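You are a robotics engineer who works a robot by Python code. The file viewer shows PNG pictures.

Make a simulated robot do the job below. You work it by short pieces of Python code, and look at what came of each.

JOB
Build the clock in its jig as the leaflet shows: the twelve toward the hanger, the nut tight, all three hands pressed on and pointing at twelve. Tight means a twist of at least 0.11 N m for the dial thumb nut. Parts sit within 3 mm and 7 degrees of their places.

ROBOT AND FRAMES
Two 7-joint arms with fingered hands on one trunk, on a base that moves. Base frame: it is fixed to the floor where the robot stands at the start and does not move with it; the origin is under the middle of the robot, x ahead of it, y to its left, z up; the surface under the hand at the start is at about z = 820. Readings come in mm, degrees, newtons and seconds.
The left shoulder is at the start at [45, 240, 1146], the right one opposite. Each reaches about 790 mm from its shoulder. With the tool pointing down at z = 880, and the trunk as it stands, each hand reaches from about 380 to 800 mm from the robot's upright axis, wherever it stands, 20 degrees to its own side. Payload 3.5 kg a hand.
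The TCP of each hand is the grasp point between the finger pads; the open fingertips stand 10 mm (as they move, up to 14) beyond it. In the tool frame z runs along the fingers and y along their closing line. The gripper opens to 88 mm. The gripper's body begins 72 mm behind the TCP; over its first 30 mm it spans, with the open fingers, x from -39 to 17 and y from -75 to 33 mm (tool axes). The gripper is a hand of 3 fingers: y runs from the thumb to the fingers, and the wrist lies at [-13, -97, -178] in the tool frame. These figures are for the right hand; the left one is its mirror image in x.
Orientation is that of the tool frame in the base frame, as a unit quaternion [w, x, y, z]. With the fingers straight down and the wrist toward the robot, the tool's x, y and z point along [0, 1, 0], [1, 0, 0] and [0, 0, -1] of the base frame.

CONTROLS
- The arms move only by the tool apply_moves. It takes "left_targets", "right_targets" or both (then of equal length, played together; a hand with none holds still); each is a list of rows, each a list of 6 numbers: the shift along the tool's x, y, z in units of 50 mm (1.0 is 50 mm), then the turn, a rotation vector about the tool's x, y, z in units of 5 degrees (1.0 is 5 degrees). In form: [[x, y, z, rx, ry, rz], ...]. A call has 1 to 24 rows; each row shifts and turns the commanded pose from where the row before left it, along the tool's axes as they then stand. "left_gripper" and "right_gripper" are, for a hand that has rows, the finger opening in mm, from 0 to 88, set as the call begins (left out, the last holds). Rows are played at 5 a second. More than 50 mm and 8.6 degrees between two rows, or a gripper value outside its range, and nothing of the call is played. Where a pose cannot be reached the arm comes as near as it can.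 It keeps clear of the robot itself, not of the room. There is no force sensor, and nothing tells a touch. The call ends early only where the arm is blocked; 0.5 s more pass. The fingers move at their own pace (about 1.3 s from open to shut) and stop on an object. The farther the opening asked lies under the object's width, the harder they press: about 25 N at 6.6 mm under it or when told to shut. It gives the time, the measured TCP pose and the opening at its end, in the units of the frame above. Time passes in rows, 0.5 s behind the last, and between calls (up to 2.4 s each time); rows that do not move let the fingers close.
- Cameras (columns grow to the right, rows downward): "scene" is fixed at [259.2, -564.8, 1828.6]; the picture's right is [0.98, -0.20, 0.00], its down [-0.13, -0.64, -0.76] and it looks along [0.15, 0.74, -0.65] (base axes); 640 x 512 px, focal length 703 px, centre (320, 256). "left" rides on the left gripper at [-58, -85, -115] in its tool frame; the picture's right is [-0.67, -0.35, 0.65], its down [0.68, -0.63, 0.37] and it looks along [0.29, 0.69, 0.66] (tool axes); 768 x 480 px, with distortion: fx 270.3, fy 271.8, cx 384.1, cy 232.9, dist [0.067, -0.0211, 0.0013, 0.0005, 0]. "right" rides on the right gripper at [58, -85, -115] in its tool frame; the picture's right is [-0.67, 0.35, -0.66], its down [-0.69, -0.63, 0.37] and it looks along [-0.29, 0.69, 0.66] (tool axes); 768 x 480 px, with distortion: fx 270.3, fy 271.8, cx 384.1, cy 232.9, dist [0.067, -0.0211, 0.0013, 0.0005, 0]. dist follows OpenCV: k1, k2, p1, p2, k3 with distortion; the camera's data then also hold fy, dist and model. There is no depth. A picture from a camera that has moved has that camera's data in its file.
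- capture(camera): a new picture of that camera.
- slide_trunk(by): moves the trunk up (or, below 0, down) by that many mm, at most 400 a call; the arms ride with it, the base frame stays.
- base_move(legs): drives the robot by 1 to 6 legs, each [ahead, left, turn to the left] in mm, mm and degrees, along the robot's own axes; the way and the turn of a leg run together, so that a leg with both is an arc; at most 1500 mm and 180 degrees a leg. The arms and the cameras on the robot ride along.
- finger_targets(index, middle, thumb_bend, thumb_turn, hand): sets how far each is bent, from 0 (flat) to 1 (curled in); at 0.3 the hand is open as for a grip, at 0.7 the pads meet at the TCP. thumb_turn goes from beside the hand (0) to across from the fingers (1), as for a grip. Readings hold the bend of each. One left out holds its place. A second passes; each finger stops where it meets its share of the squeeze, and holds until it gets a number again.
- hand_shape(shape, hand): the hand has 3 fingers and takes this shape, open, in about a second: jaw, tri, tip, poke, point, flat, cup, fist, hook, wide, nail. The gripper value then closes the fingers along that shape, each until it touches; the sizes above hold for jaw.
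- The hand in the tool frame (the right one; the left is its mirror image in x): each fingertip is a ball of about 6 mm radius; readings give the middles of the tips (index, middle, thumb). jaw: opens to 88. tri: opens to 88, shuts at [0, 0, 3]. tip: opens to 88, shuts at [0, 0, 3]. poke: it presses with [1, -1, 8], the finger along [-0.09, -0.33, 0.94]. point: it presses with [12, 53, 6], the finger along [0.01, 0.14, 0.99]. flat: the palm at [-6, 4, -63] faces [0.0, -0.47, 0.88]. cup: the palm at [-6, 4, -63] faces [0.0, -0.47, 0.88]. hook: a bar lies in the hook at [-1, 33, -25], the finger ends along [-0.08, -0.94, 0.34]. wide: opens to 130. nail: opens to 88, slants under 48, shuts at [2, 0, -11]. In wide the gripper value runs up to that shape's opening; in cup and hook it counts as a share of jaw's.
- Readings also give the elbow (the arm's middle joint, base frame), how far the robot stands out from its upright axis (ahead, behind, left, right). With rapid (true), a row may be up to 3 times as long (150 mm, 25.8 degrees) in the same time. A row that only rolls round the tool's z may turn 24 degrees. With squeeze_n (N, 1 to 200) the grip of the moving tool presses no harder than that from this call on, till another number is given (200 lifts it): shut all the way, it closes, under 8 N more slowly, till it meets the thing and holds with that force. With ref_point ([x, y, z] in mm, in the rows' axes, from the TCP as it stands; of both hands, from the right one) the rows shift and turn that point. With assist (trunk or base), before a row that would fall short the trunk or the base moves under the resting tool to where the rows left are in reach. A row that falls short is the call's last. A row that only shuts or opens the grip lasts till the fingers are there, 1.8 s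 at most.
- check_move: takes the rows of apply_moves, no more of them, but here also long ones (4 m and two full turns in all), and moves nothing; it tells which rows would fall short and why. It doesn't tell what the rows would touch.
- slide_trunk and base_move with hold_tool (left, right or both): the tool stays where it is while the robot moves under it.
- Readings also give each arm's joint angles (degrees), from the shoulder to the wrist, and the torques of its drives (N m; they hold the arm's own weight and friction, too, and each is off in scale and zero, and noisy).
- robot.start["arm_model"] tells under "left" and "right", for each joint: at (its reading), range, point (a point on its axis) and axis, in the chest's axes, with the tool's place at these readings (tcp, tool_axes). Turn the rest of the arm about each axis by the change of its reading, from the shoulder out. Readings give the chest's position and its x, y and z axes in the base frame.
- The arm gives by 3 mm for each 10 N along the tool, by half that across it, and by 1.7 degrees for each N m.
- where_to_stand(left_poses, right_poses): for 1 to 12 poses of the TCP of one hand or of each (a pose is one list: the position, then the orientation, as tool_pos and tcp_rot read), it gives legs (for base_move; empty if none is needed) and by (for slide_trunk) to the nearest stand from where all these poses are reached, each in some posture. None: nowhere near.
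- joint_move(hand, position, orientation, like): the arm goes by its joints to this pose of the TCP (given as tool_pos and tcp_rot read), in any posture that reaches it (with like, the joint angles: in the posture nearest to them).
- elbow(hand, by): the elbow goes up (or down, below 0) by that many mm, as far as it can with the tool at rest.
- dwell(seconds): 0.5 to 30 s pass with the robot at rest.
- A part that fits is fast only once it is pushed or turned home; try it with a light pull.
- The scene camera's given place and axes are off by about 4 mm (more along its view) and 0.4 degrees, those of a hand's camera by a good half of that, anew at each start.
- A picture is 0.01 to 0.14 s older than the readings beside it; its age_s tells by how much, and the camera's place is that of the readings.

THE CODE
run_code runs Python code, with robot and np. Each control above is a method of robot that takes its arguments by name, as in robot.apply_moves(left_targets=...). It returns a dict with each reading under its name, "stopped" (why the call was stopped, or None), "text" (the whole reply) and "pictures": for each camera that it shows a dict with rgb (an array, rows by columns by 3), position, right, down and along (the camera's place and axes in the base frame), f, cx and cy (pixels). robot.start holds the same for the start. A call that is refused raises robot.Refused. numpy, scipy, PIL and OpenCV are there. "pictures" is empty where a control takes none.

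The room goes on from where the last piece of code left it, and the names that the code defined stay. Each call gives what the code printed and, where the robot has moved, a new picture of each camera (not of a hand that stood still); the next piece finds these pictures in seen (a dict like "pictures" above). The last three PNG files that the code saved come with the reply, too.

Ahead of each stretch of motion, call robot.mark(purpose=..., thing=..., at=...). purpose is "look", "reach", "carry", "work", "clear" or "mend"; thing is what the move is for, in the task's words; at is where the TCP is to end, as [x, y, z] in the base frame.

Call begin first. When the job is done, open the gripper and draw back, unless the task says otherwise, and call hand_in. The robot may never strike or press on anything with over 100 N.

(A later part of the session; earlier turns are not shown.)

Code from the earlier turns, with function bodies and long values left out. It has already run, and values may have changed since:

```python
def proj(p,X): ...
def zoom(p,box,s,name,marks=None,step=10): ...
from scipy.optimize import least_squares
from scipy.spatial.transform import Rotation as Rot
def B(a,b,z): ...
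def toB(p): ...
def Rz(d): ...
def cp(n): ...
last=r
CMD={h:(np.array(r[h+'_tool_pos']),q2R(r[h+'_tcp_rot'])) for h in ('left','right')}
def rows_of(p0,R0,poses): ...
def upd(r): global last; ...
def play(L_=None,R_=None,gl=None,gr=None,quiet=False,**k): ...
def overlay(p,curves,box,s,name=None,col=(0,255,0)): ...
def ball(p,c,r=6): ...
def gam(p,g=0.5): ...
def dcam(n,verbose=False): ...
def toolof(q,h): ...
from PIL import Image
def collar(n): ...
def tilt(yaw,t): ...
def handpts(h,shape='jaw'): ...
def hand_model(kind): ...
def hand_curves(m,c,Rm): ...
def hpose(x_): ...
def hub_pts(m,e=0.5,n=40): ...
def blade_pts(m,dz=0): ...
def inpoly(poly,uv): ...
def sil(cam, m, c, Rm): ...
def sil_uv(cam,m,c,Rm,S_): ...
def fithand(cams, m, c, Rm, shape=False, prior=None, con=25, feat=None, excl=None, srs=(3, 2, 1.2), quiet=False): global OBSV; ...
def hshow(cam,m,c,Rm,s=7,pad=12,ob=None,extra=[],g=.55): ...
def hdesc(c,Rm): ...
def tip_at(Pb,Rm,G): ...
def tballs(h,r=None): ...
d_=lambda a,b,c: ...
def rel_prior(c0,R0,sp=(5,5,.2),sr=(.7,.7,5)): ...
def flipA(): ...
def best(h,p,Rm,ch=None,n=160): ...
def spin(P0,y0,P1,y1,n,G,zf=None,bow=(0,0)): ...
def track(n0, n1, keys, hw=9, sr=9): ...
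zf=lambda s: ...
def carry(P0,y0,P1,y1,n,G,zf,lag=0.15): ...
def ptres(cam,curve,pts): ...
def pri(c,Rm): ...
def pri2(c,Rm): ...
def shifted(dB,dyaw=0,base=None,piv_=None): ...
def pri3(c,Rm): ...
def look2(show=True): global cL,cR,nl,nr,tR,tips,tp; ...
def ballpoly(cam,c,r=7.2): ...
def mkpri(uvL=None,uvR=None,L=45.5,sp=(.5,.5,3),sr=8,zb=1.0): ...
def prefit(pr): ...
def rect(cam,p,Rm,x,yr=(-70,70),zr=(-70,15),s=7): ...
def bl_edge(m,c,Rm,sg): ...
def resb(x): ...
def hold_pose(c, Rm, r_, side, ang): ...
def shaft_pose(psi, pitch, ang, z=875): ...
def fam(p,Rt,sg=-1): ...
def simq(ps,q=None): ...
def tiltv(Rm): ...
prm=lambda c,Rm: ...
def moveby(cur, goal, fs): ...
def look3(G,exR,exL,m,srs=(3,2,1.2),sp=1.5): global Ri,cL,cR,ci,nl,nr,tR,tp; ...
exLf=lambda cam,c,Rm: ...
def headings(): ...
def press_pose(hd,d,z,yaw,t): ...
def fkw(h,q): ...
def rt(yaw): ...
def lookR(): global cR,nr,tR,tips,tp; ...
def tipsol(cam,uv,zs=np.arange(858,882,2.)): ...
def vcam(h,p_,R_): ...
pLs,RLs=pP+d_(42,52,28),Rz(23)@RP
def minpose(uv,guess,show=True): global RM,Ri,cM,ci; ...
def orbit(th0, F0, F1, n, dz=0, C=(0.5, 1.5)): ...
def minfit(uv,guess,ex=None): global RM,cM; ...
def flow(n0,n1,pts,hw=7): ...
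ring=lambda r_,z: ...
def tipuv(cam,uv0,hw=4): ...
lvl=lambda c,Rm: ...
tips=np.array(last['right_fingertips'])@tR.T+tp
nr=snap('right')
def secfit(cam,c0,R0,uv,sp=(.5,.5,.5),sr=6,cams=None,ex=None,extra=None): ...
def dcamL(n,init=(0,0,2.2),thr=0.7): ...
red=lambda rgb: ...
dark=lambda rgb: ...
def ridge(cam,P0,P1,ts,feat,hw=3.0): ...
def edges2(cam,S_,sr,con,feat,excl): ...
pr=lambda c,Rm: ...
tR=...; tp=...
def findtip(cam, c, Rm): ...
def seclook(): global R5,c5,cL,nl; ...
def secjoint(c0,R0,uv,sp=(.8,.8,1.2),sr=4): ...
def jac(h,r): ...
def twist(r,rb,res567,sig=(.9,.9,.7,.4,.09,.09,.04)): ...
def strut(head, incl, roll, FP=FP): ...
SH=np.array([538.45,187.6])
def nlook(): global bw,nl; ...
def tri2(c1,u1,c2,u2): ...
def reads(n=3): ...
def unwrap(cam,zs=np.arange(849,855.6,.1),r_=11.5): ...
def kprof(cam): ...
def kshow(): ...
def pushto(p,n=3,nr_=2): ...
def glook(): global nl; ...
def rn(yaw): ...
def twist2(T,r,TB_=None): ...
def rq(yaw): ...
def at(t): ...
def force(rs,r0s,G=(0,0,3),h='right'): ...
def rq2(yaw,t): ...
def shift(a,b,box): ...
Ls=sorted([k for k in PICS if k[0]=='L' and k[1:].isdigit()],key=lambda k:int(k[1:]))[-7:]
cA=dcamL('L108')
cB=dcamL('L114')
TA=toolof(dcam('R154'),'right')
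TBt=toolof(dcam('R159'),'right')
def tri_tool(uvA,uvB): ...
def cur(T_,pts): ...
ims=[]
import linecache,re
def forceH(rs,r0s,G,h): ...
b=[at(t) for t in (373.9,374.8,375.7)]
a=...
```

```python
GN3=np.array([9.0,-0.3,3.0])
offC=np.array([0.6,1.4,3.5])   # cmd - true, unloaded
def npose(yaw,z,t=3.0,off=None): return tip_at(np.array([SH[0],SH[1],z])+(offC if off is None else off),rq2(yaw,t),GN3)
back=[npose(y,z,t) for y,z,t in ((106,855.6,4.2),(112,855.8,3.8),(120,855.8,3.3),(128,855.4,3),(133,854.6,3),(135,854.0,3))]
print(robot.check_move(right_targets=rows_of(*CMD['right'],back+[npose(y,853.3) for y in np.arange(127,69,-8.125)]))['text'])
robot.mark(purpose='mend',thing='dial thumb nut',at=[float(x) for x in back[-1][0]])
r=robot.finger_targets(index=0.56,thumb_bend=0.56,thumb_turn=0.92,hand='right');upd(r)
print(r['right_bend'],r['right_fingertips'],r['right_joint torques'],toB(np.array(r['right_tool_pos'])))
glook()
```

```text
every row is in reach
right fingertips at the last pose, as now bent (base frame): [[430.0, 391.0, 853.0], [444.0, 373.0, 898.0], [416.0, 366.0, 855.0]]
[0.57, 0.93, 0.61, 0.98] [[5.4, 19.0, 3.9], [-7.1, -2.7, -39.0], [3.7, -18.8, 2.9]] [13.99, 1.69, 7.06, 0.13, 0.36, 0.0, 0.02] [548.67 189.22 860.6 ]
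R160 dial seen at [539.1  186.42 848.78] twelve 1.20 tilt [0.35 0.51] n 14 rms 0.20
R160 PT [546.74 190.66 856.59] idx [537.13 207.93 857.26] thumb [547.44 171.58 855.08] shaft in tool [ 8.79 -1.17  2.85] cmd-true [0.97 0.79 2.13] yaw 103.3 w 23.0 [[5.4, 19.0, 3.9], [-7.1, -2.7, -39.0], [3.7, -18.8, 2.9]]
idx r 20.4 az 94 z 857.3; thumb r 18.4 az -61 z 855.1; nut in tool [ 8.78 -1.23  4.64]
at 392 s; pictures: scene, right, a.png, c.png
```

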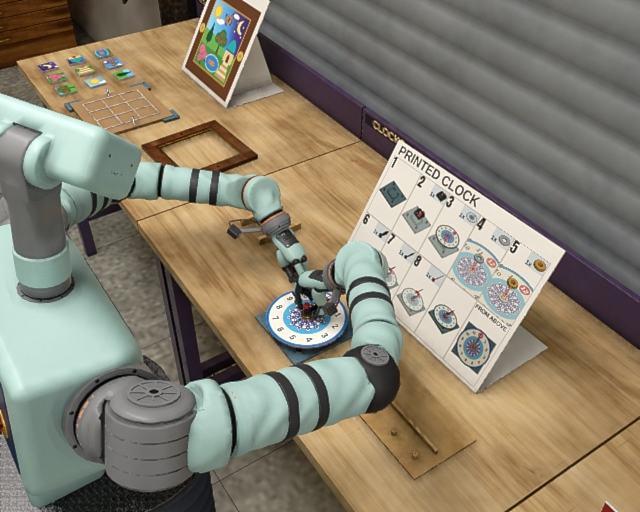

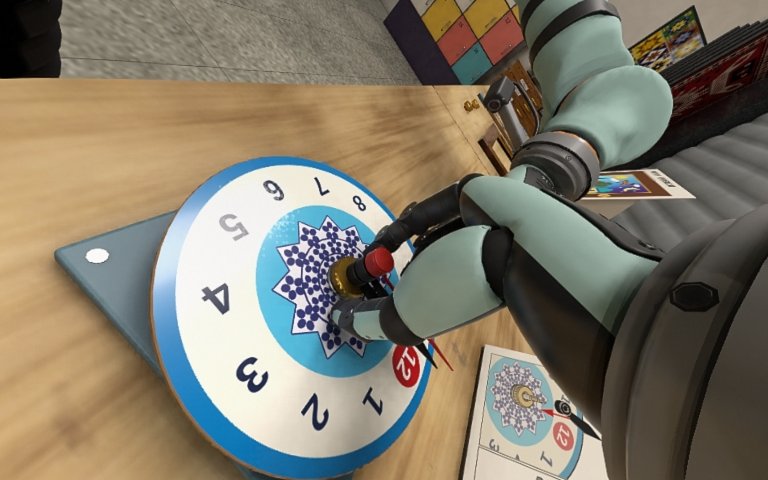

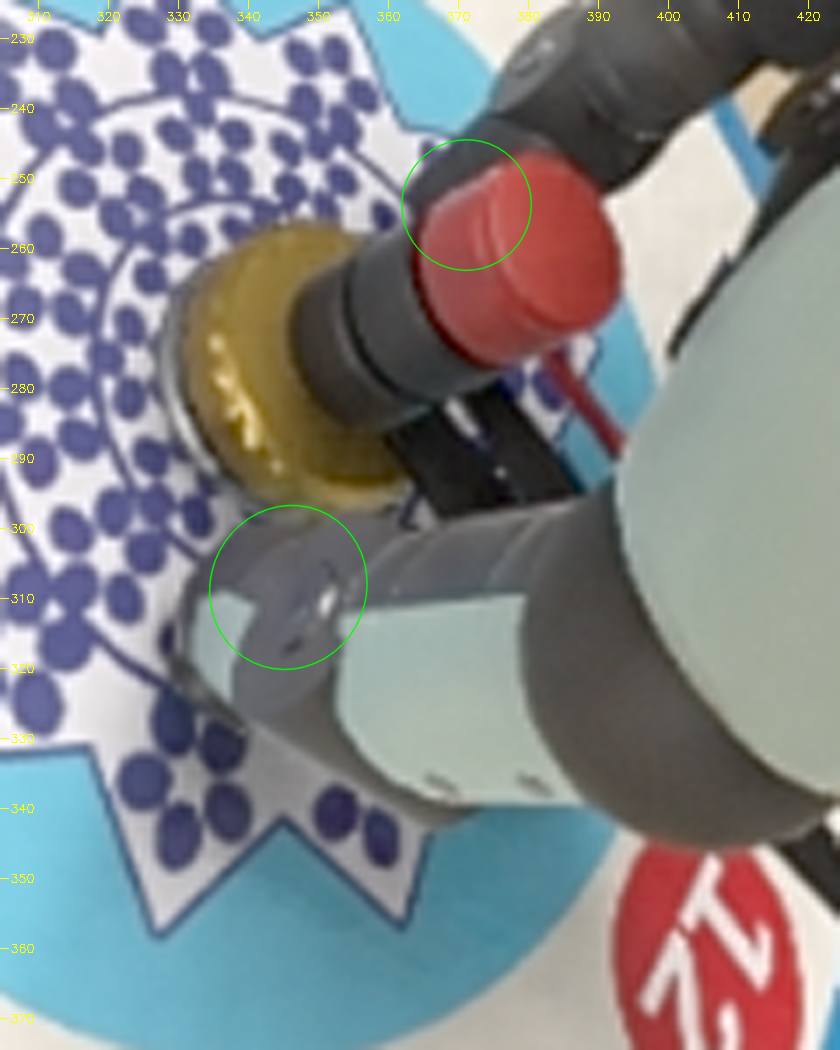

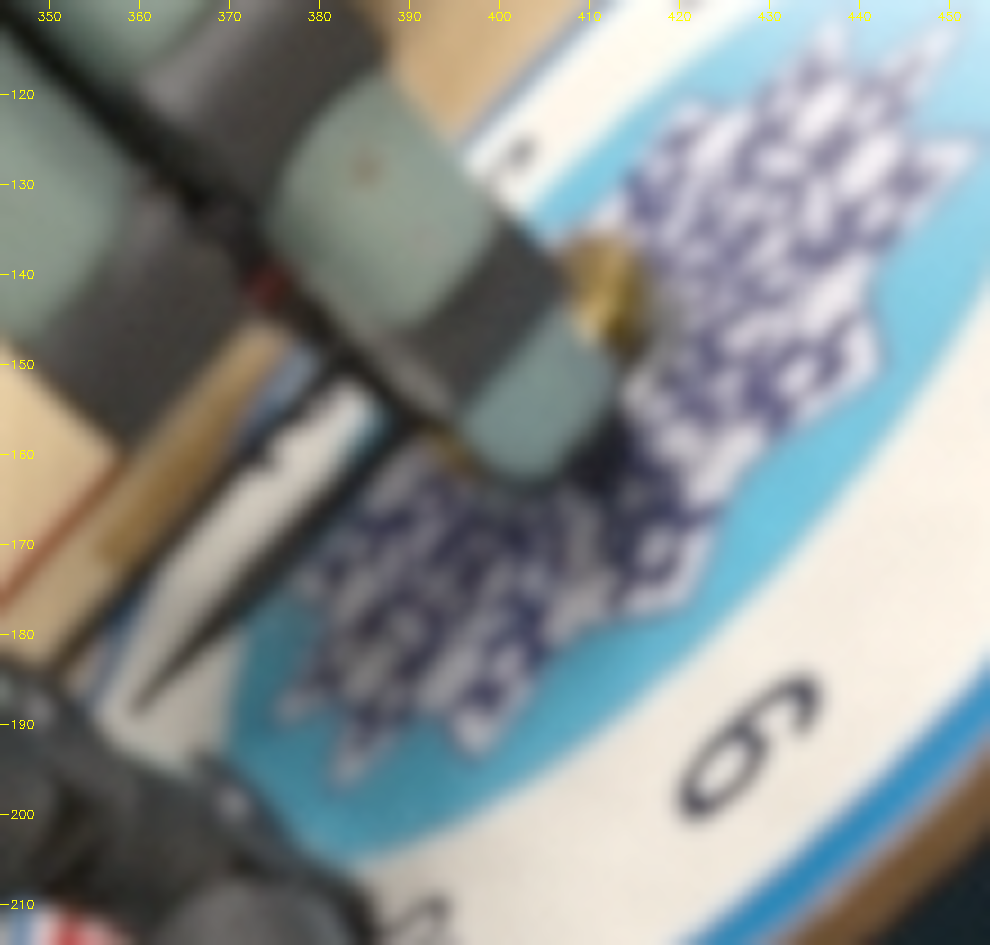

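```python
r=robot.dwell(seconds=.8);upd(r)
print(r['t'],r['right_bend'],r['right_fingertips'],r['right_joint torques'],toB(np.array(r['right_tool_pos'])))
glook()
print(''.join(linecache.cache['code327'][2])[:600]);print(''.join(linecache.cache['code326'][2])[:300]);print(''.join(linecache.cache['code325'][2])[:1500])
```

```text
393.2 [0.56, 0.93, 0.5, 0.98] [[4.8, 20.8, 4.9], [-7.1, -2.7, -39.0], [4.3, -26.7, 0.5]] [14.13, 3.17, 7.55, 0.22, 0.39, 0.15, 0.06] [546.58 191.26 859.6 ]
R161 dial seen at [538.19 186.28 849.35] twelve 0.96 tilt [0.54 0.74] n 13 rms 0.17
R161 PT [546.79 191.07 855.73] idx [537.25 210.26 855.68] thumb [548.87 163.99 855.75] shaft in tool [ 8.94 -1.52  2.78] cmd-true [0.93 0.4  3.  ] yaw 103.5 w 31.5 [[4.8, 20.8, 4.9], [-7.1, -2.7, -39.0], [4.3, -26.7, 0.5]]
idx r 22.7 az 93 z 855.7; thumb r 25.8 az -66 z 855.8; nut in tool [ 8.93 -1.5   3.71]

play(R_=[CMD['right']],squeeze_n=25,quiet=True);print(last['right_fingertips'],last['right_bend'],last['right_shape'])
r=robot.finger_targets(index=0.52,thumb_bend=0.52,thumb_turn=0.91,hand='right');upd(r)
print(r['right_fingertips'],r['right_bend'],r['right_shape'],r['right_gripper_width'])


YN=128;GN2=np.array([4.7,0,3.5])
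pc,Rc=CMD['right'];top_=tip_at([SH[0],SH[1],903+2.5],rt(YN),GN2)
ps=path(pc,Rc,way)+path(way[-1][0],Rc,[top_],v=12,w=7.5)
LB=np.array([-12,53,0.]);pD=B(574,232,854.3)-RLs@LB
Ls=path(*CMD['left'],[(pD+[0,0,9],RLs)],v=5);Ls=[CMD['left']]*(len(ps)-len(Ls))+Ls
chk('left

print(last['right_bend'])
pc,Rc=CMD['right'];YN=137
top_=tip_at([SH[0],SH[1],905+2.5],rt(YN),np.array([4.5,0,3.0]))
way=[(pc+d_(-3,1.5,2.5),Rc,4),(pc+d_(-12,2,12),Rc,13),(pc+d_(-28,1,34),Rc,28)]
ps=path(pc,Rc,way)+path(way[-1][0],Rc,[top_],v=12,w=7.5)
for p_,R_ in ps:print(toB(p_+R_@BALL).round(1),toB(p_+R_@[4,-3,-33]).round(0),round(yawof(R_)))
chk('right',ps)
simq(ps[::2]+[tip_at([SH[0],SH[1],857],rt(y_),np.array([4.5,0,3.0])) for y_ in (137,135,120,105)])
at 393 s; pictures: scene, right, left, a.png, c.png
```

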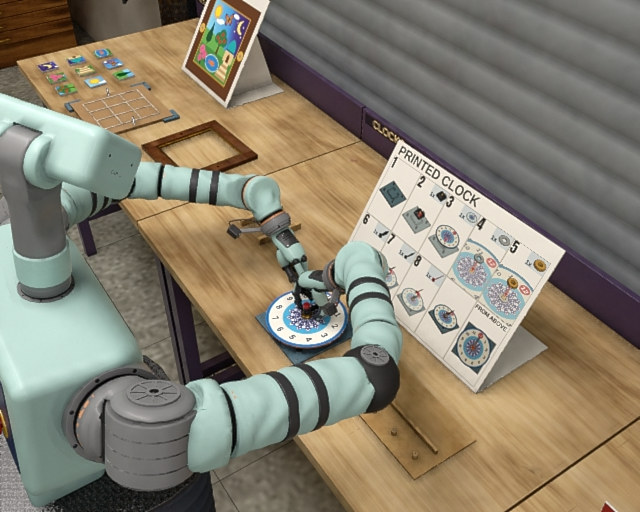

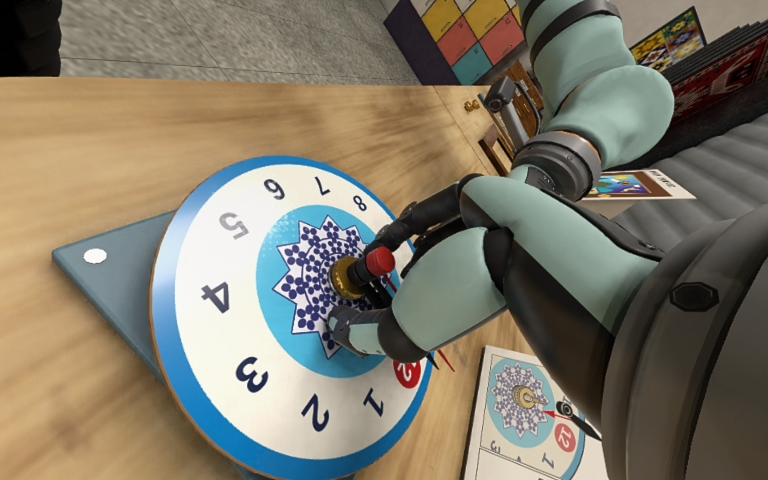

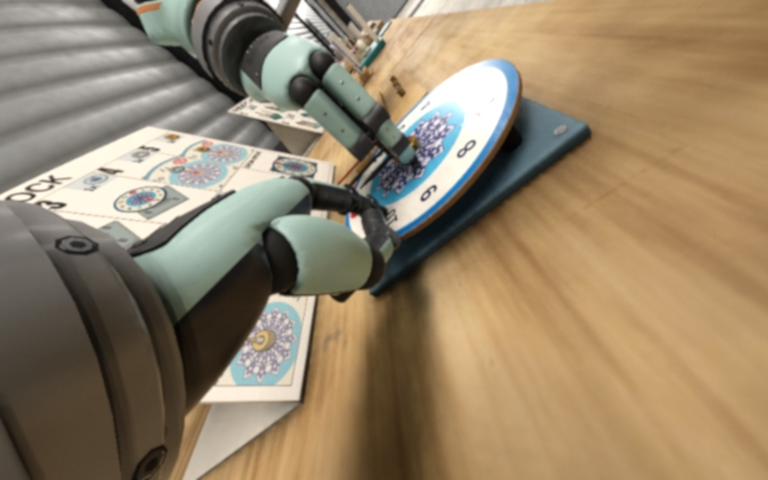

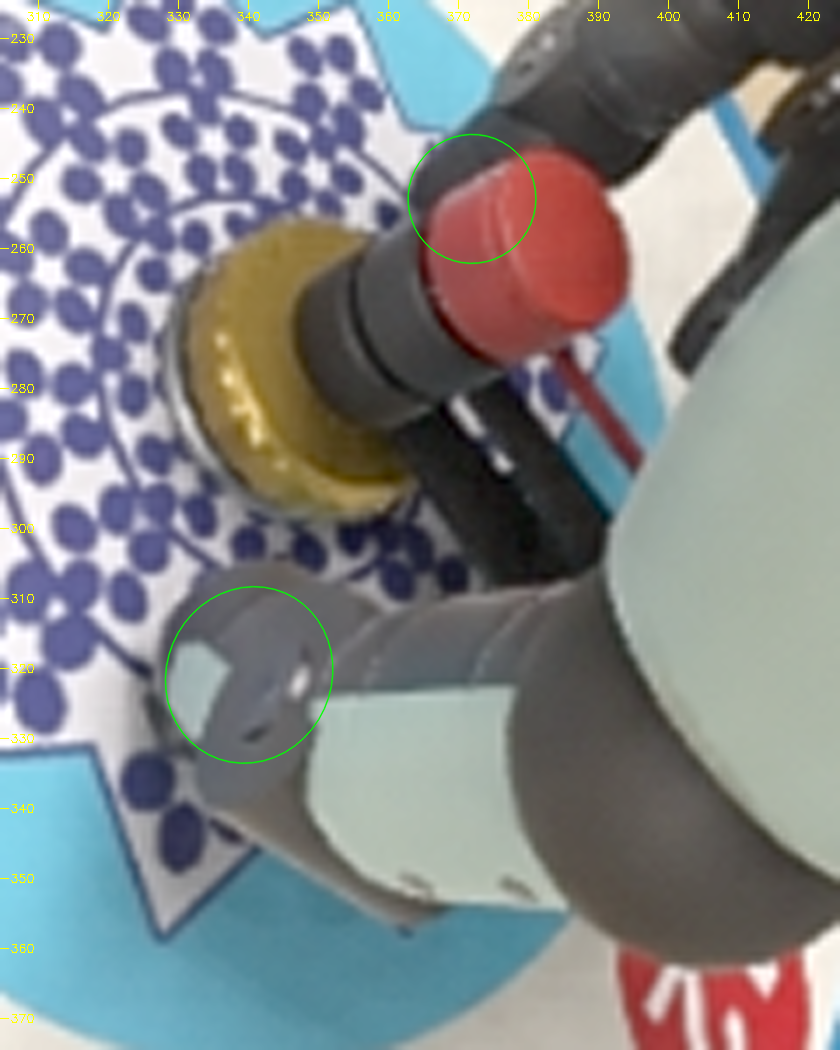

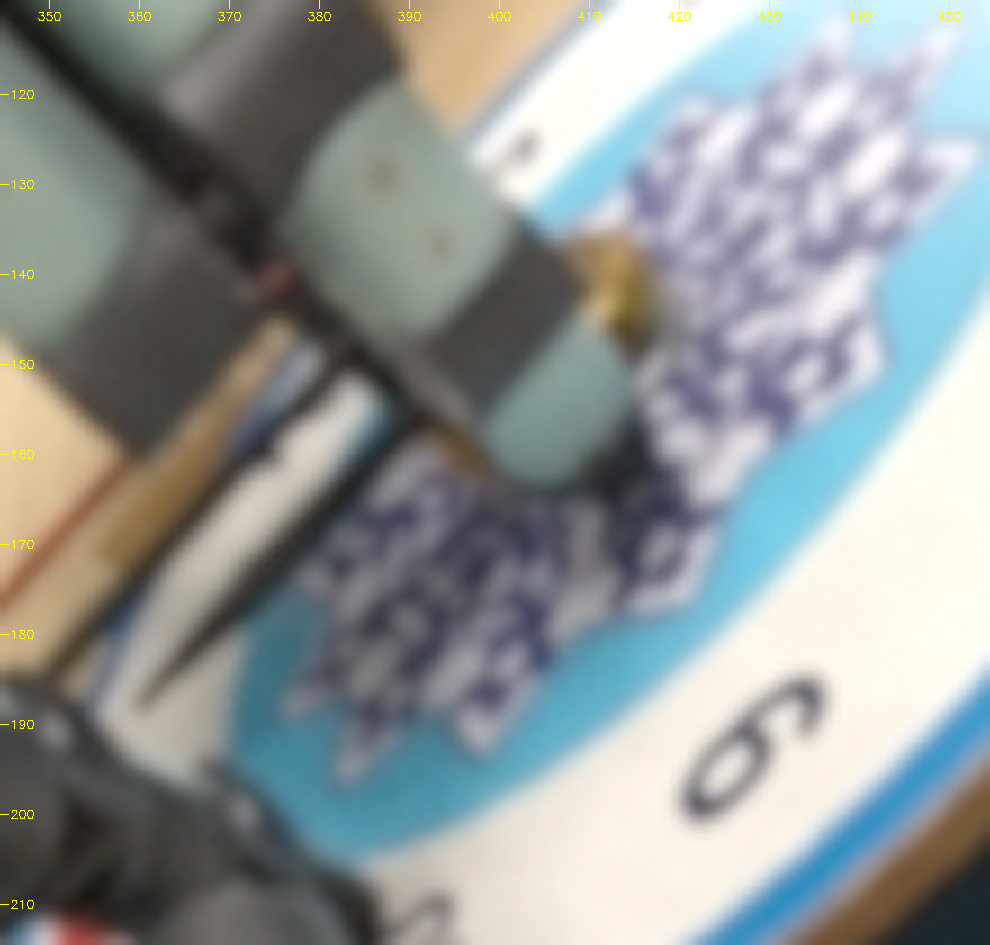

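```python
r=robot.finger_targets(thumb_bend=0.55,thumb_turn=0.90,hand='right');upd(r)
print(r['t'],r['right_bend'],r['right_fingertips'])
r=robot.dwell(seconds=.5);upd(r)
print(r['t'],r['right_bend'],r['right_fingertips'])
glook()
```

```text
394.5 [0.56, 0.93, 0.5, 0.9] [[4.8, 21.3, 2.5], [-7.1, -2.7, -39.0], [16.5, -30.3, 1.1]]
395.0 [0.56, 0.93, 0.56, 0.92] [[4.8, 21.3, 2.5], [-7.1, -2.7, -39.0], [13.1, -25.5, 3.4]]
R162 dial seen at [539.3  185.72 848.06] twelve 1.09 tilt [0.32 0.3 ] n 14 rms 0.20
R162 PT [546.7  190.63 856.53] idx [537.15 210.14 858.77] thumb [539.79 162.92 853.97] shaft in tool [ 8.75 -1.14  2.87] cmd-true [1.   0.82 2.2 ] yaw 103.3 w 31.0 [[4.8, 21.3, 2.5], [-7.1, -2.7, -39.0], [13.1, -25.5, 3.4]]
idx r 22.6 az 93 z 858.8; thumb r 24.7 az -87 z 854.0; nut in tool [ 8.73 -1.18  4.6 ]
at 395 s; pictures: scene, left, a.png, c.png
```

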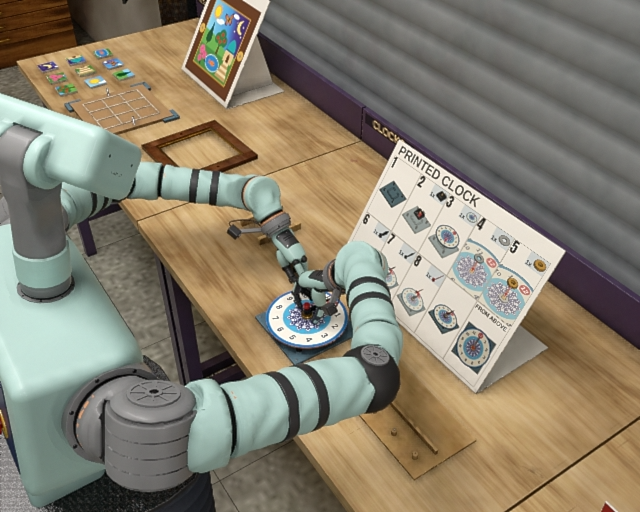

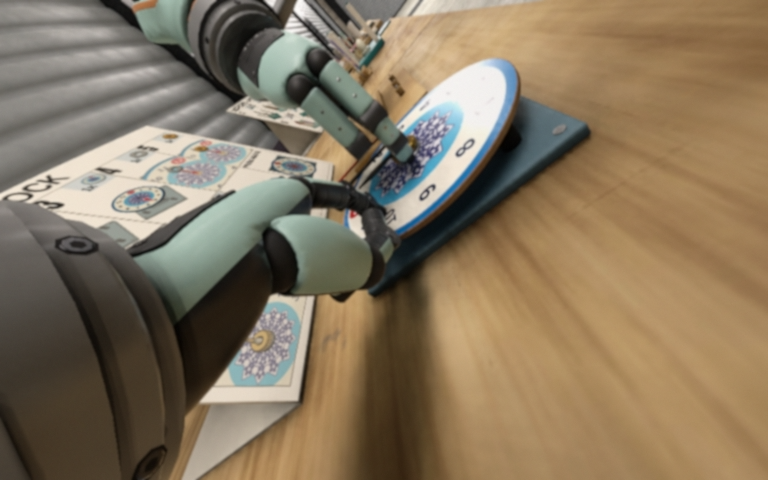

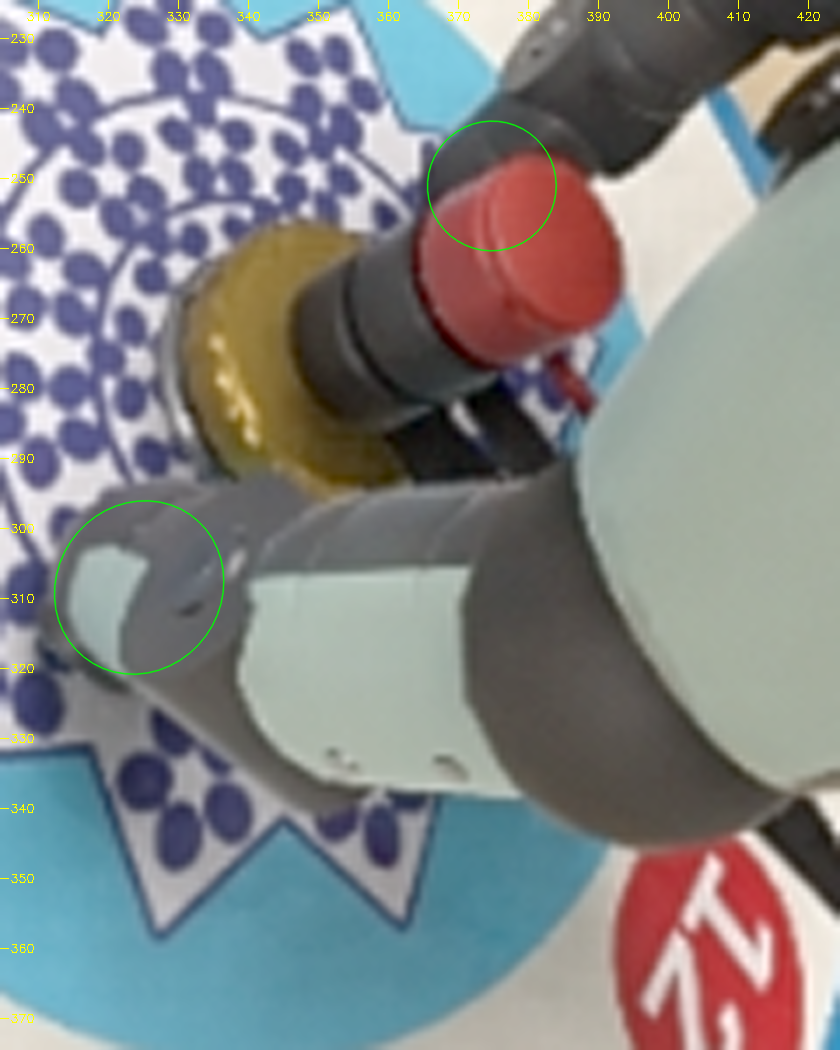

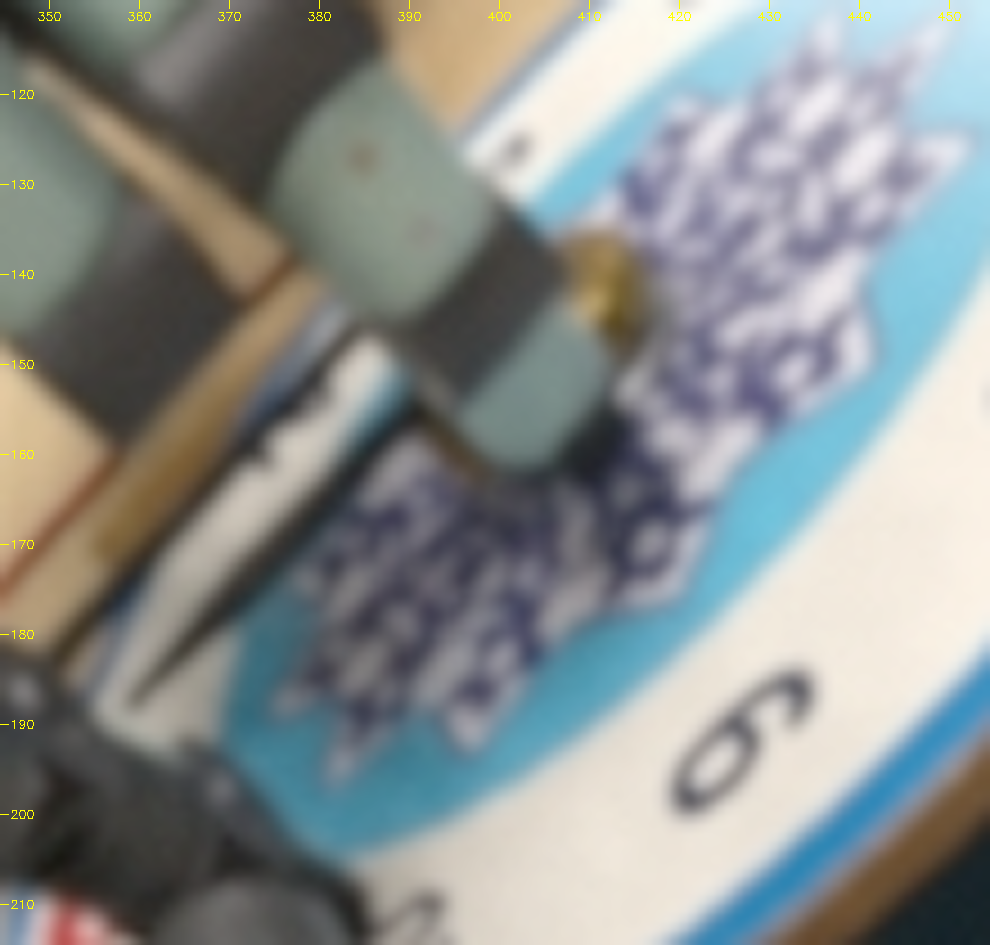

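```python
back=[npose(y,z,t,off=o) for y,z,t,o in ((107,855.8,4.2,[.9,.7,3]),(114,855.8,3.8,[.8,1,3.2]),(122,855.6,3.3,[.7,1.3,3.4]),(129,855.0,3,[.6,1.5,3.5]),(133.5,854.3,3,[.6,1.6,3.5]),(135,853.8,3,[.6,1.6,3.5]))]
play(R_=back,quiet=True)
print(last['right_joint angles'],last['right_joint torques'])
glook()
```

```text
[84.6, 7.9, -67.6, 38.8, 145.6, -99.8, -63.2] [13.58, 3.42, 4.65, 0.41, 0.19, -0.11, 0.1]
R163 dial seen at [539.37 185.45 848.2 ] twelve 1.12 tilt [0.39 0.43] n 11 rms 0.18
R163 PT [545.12 195.61 855.68] idx [526.77 207.35 857.29] thumb [552.29 172.4  854.23] shaft in tool [10.44 -1.08  2.86] cmd-true [0.1  0.19 1.63] yaw 134.6 w 28.8 [[4.8, 21.3, 2.5], [-7.1, -2.7, -39.0], [11.2, -21.6, 3.2]]
idx r 22.9 az 121 z 857.3; thumb r 20.6 az -48 z 854.2; nut in tool [10.38 -1.06  3.74]
at 397 s; pictures: scene, right, left, a.png, c.png
```

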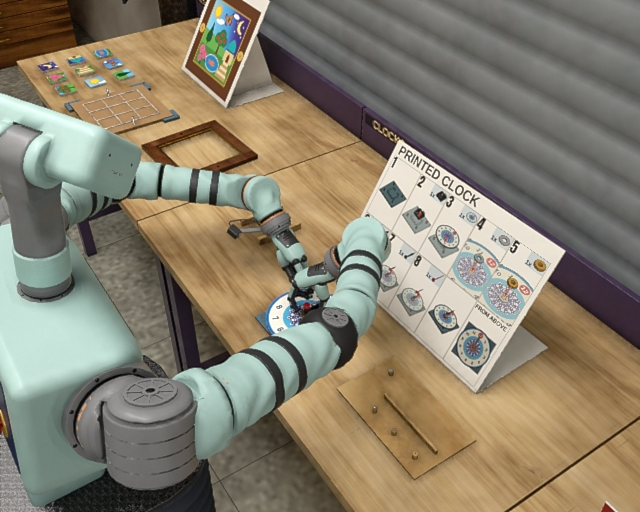

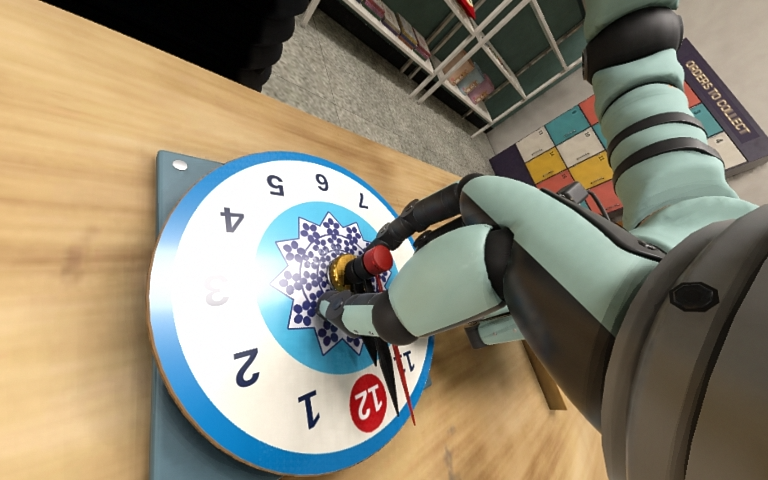

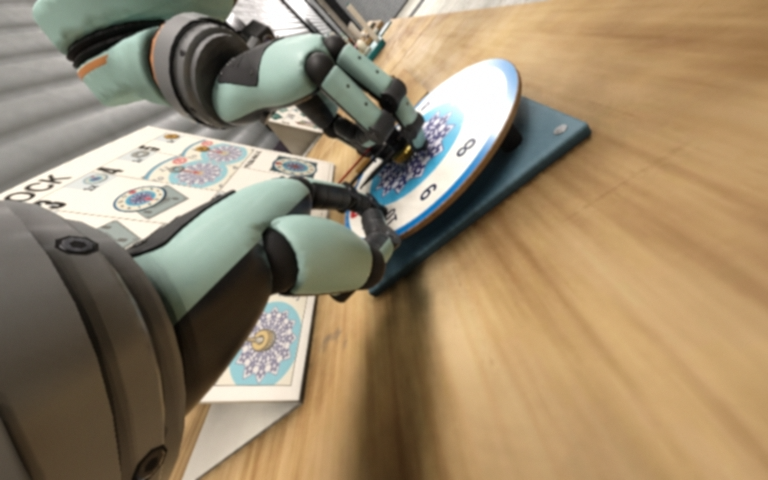

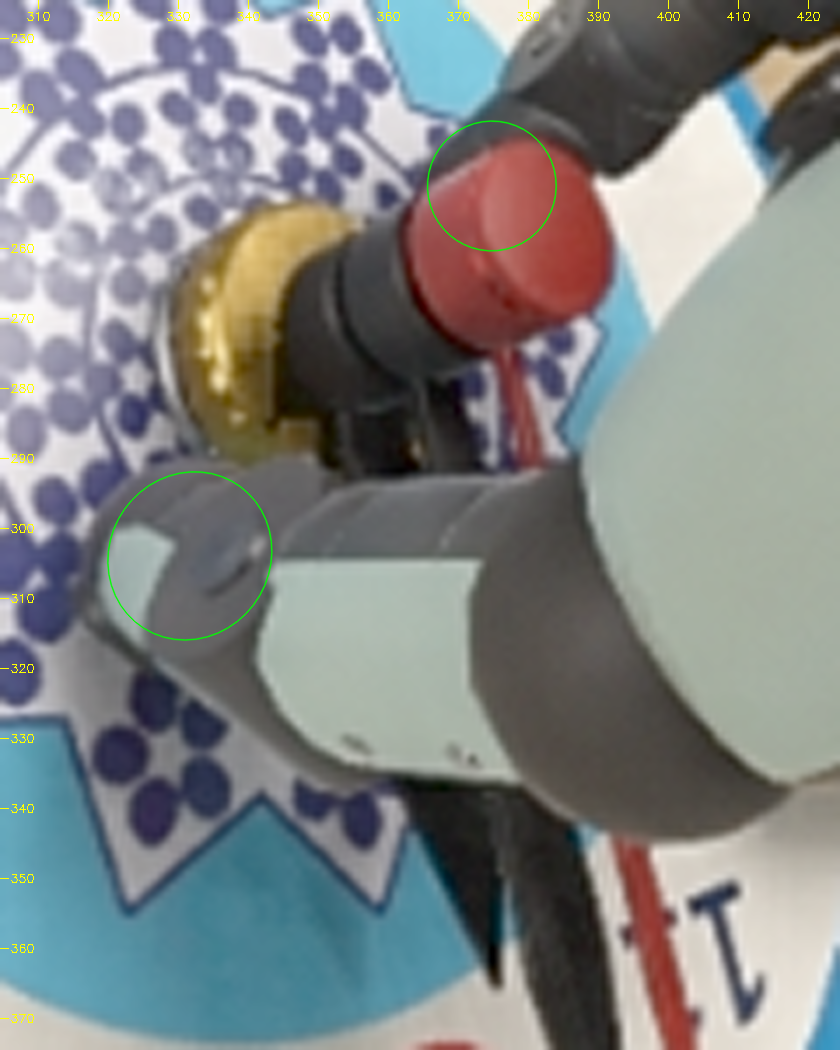

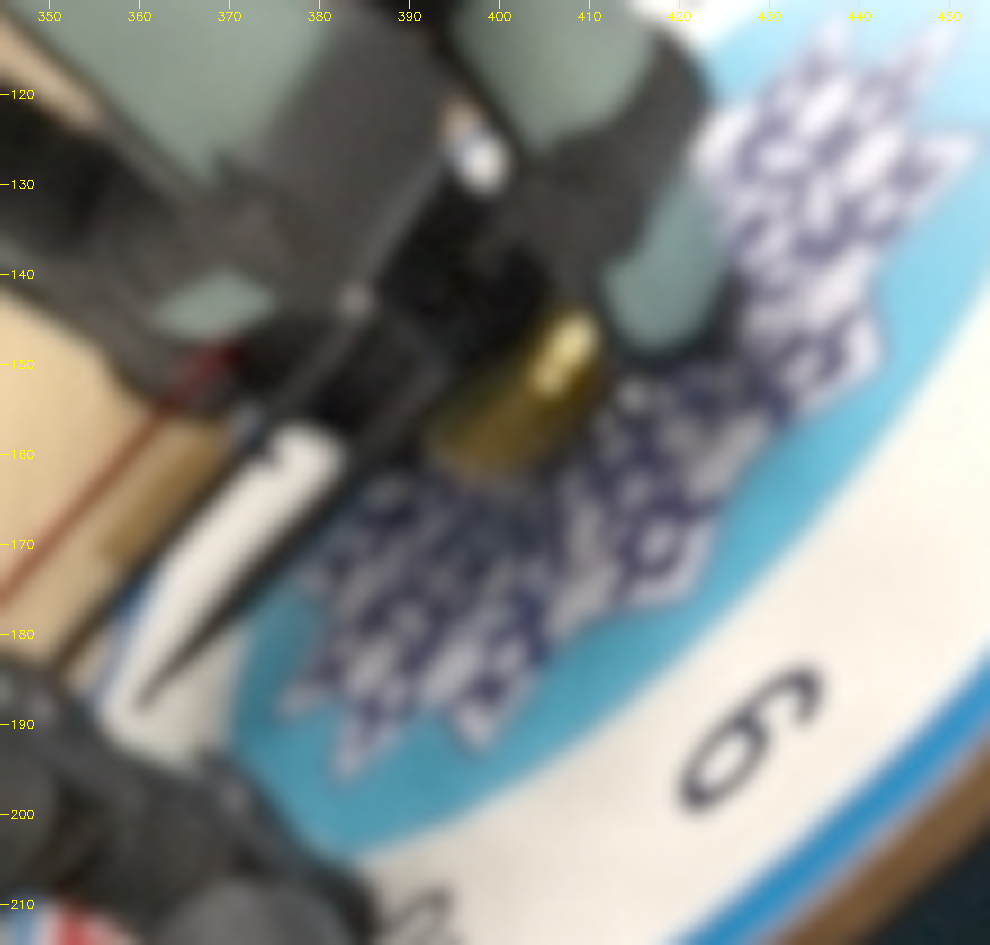

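```python
pS=npose(135,853.7,1.0,off=[.7,.8,3.3])
robot.mark(purpose='work',thing='dial thumb nut',at=[float(x) for x in npose(70,853.7,1.0,off=[.7,.8,3.3])[0]])
play(R_=[pS],quiet=True)
glook();nK0=nr;print(last['right_joint torques'])
r=robot.finger_targets(index=0.68,thumb_bend=0.69,hand='right');upd(r)
print(r['t'],r['right_bend'],r['right_fingertips'],r['right_joint torques'])
glook();rSq=last
def tipsrz():
    o=[]
    for k in (0,2):
        b=toB(tips[k]);v=b[:2]-SH;o.append((np.hypot(*v),np.degrees(np.arctan2(v[1],v[0])),b[2]))
    return np.array(o)
o=tipsrz();g=tR.T@(B(*SH,854.8)-tp)
ok=(o[:,0]>13.5).all() and (o[:,0]<17.5).all() and (o[:,2]<855.6).all() and g[0]>7.5 and abs(g[1])<2.2
print('ok',ok)
def brisk(angs):
    rows=[[0,0,0,0,0,a/5] for a in angs]
    r=robot.apply_moves(right_targets=rows,ref_point=[float(v) for v in GN3]);upd(r)
    p,Rm=CMD['right'];R1=Rm@Rz(sum(angs));CMD['right']=(p+Rm@GN3-R1@GN3,R1)
    print(r['t'],r['stopped'],r['right_bend'],r['right_fingertips'],r['right_joint torques']);return r
if ok:
    rS=brisk([12,17,18,18]);glook();nS=nr
    RS=[rS]
    for k in range(3):
        r=robot.dwell(seconds=.5);upd(r);RS.append(r);print(r['t'],r['right_bend'],r['right_fingertips'],r['right_joint torques'])
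    Image.open('a.png').save('b.png')
    glook()
```

```text
R164 dial seen at [538.37 185.57 848.17] twelve 1.23 tilt [0.18 0.5 ] n 10 rms 0.16
R164 PT [544.47 194.07 854.66] idx [526.13 205.88 855.64] thumb [550.31 166.98 855.34] shaft in tool [ 8.9  -0.47  2.9 ] cmd-true [0.84 0.95 2.34] yaw 134.5 w 29.6 [[4.8, 21.3, 2.5], [-7.1, -2.7, -39.0], [14.8, -23.4, 1.6]]
idx r 22.0 az 124 z 855.6; thumb r 23.8 az -60 z 855.3; nut in tool [ 8.82 -0.39  2.77]
[14.47, 3.0, 5.26, 0.55, 0.28, 0.12, 0.04]
398.9 [0.61, 0.93, 0.68, 0.92] [[5.8, 12.8, 3.9], [-7.1, -2.7, -39.0], [13.9, -16.0, 4.2]] [12.88, 3.58, 4.54, 0.2, -0.07, -0.3, 0.08]
R165 dial seen at [539.7  186.27 848.2 ] twelve 1.05 tilt [0.31 0.25] n 11 rms 0.23
R165 PT [544.43 195.15 855.81] idx [531.3  200.17 855.11] thumb [545.82 174.02 854.18] shaft in tool [ 9.63 -1.22  2.89] cmd-true [ 0.88 -0.15  1.2 ] yaw 134.8 w 15.1 [[5.8, 12.8, 3.9], [-7.1, -2.7, -39.0], [13.9, -16.0, 4.2]]
idx r 14.5 az 120 z 855.1; thumb r 15.4 az -62 z 854.2; nut in tool [ 9.57 -1.16  3.91]
ok True
Traceback (most recent call last):
  File "code353", line 22, in <module>
    rS=brisk([12,17,18,18]);glook();nS=nr
  File "code353", line 18, in brisk
    r=robot.apply_moves(right_targets=rows,ref_point=[float(v) for v in GN3]);upd(r)
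Refused: row 2 steps farther than a row can; nothing moved
at 399 s; pictures: scene, right, a.png, c.png
```

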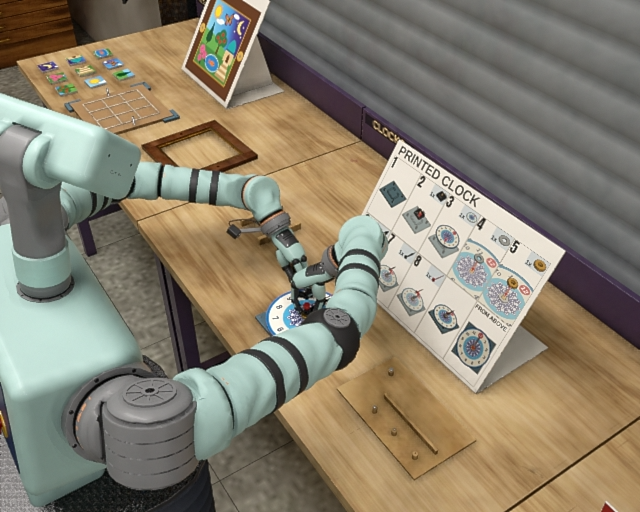

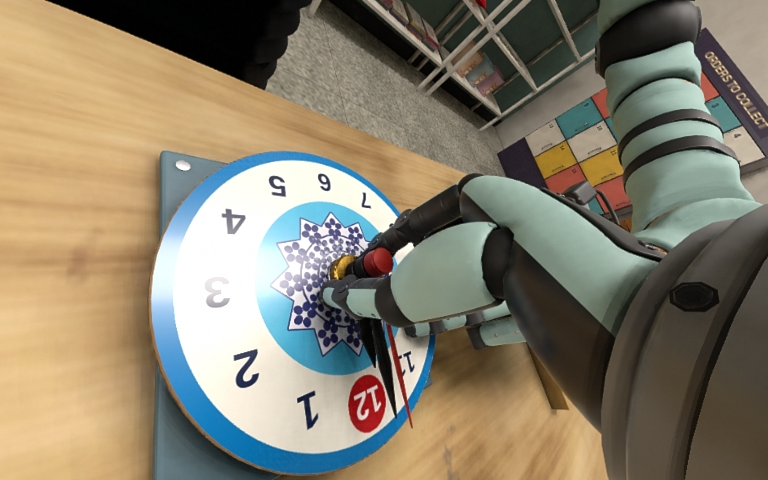

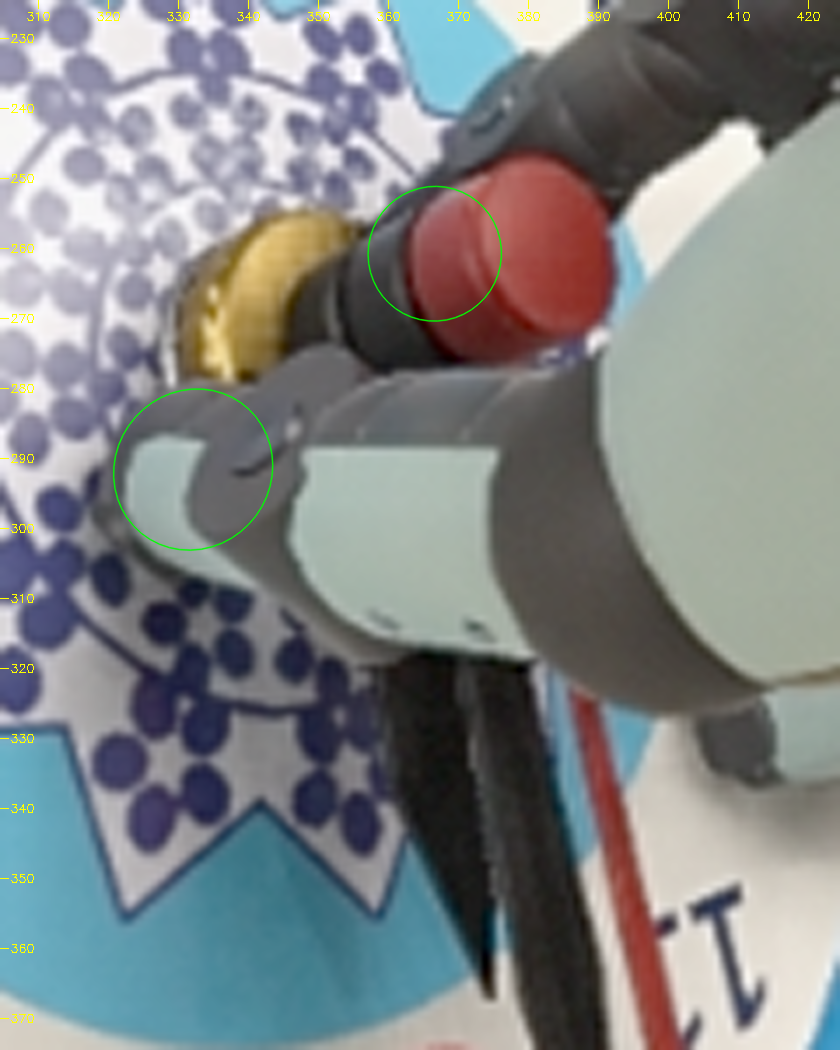

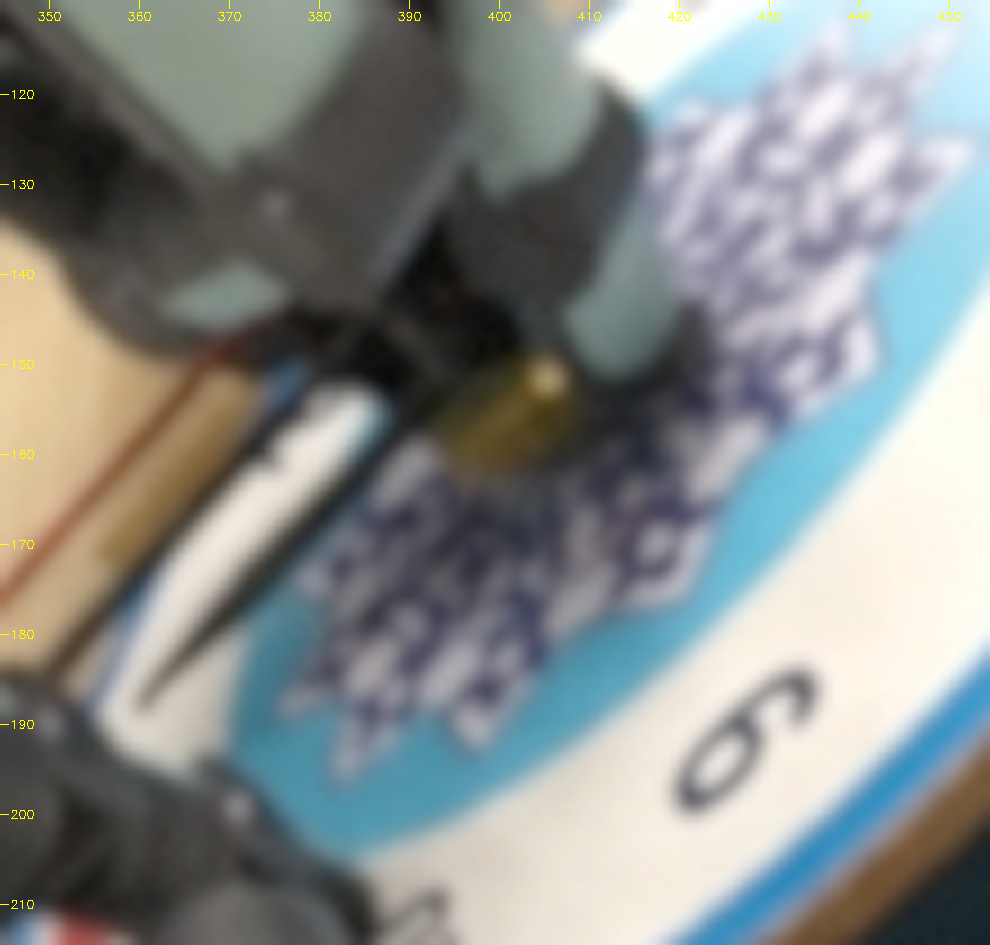

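```python
glook()
o=tipsrz();g=tR.T@(B(*SH,854.8)-tp)
ok=(o[:,0]>13.5).all() and (o[:,0]<17.8).all() and (o[:,2]<855.8).all() and g[0]>7.5 and abs(g[1])<2.2
print('ok',ok)
ps=[npose(y,853.7,1.0,off=of) for y,of in ((123,[.8,1.0,3.3]),(106,[.9,.8,3.2]),(88,[.9,.6,3.1]),(70,[.9,.4,3.1]))]
if ok:
    rS=play(R_=ps,quiet=True,rapid=True);print(rS['t'],rS['stopped'],rS['right_bend'],rS['right_fingertips'],rS['right_joint torques'])
    glook();nS=nr
    RS=[rS]
    Image.open('a.png').save('b.png')
    for k in range(3):
        r=robot.dwell(seconds=.5);upd(r);RS.append(r);print(r['t'],r['right_bend'],r['right_fingertips'],r['right_joint torques'])
    glook()
```

```text
R166 dial seen at [539.7  186.27 848.2 ] twelve 1.05 tilt [0.31 0.26] n 11 rms 0.23
R166 PT [544.43 195.14 855.81] idx [531.3  200.17 855.12] thumb [545.81 174.02 854.18] shaft in tool [ 9.63 -1.22  2.89] cmd-true [ 0.88 -0.14  1.19] yaw 134.8 w 15.1 [[5.8, 12.8, 3.9], [-7.1, -2.7, -39.0], [13.9, -16.0, 4.2]]
idx r 14.5 az 120 z 855.1; thumb r 15.4 az -62 z 854.2; nut in tool [ 9.57 -1.16  3.91]
ok True
400.3 None [0.63, 0.93, 0.68, 0.84] [[6.3, 12.0, 5.2], [-7.1, -2.7, -39.0], [22.4, -12.5, 2.0]] [10.96, 3.48, 4.85, 0.41, 0.54, -0.59, -0.01]
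R167 dial seen at [538.48 186.97 846.8 ] twelve 0.59 tilt [0.24 0.24] n 17 rms 0.15
R167 PT [548.76 185.99 854.89] idx [546.96 199.47 852.99] thumb [523.43 181.89 855.63] shaft in tool [10.21 -2.11  2.97] cmd-true [-0.85 -0.77  1.91] yaw 70.0 w 15.1 [[6.3, 12.0, 5.2], [-7.1, -2.7, -39.0], [22.4, -12.5, 2.0]]
idx r 14.6 az 54 z 853.0; thumb r 16.1 az -159 z 855.6; nut in tool [10.24 -2.02  3.06]
400.8 [0.61, 0.93, 0.7, 0.91] [[6.2, 13.2, 4.5], [-7.1, -2.7, -39.0], [14.6, -13.4, 3.9]] [12.67, 5.32, 5.32, -3.38, -0.66, -0.89, -0.28]
401.3 [0.61, 0.93, 0.71, 0.92] [[6.2, 13.2, 4.5], [-7.1, -2.7, -39.0], [16.0, -13.9, 3.9]] [12.39, 5.33, 5.49, -2.89, -0.61, -0.91, -0.3]
401.8 [0.61, 0.93, 0.71, 0.92] [[6.2, 13.2, 4.5], [-7.1, -2.7, -39.0], [16.0, -13.9, 3.9]] [12.39, 5.73, 5.26, -2.84, -0.73, -0.91, -0.3]
R168 dial seen at [539.5  185.03 848.67] twelve 1.51 tilt [0.13 0.11] n 17 rms 0.15
R168 PT [544.3  187.31 855.59] idx [543.28 201.89 854.42] thumb [524.37 180.14 854.5 ] shaft in tool [ 5.53 -1.93  3.  ] cmd-true [ 3.59 -2.09  1.22] yaw 68.9 w 13.5 [[6.2, 13.2, 4.5], [-7.1, -2.7, -39.0], [16.0, -13.9, 3.9]]
idx r 15.1 az 71 z 854.4; thumb r 15.9 az -152 z 854.5; nut in tool [ 5.56 -1.86  3.79]
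at 402 s; pictures: scene, right, b.png, a.png, c.png
```

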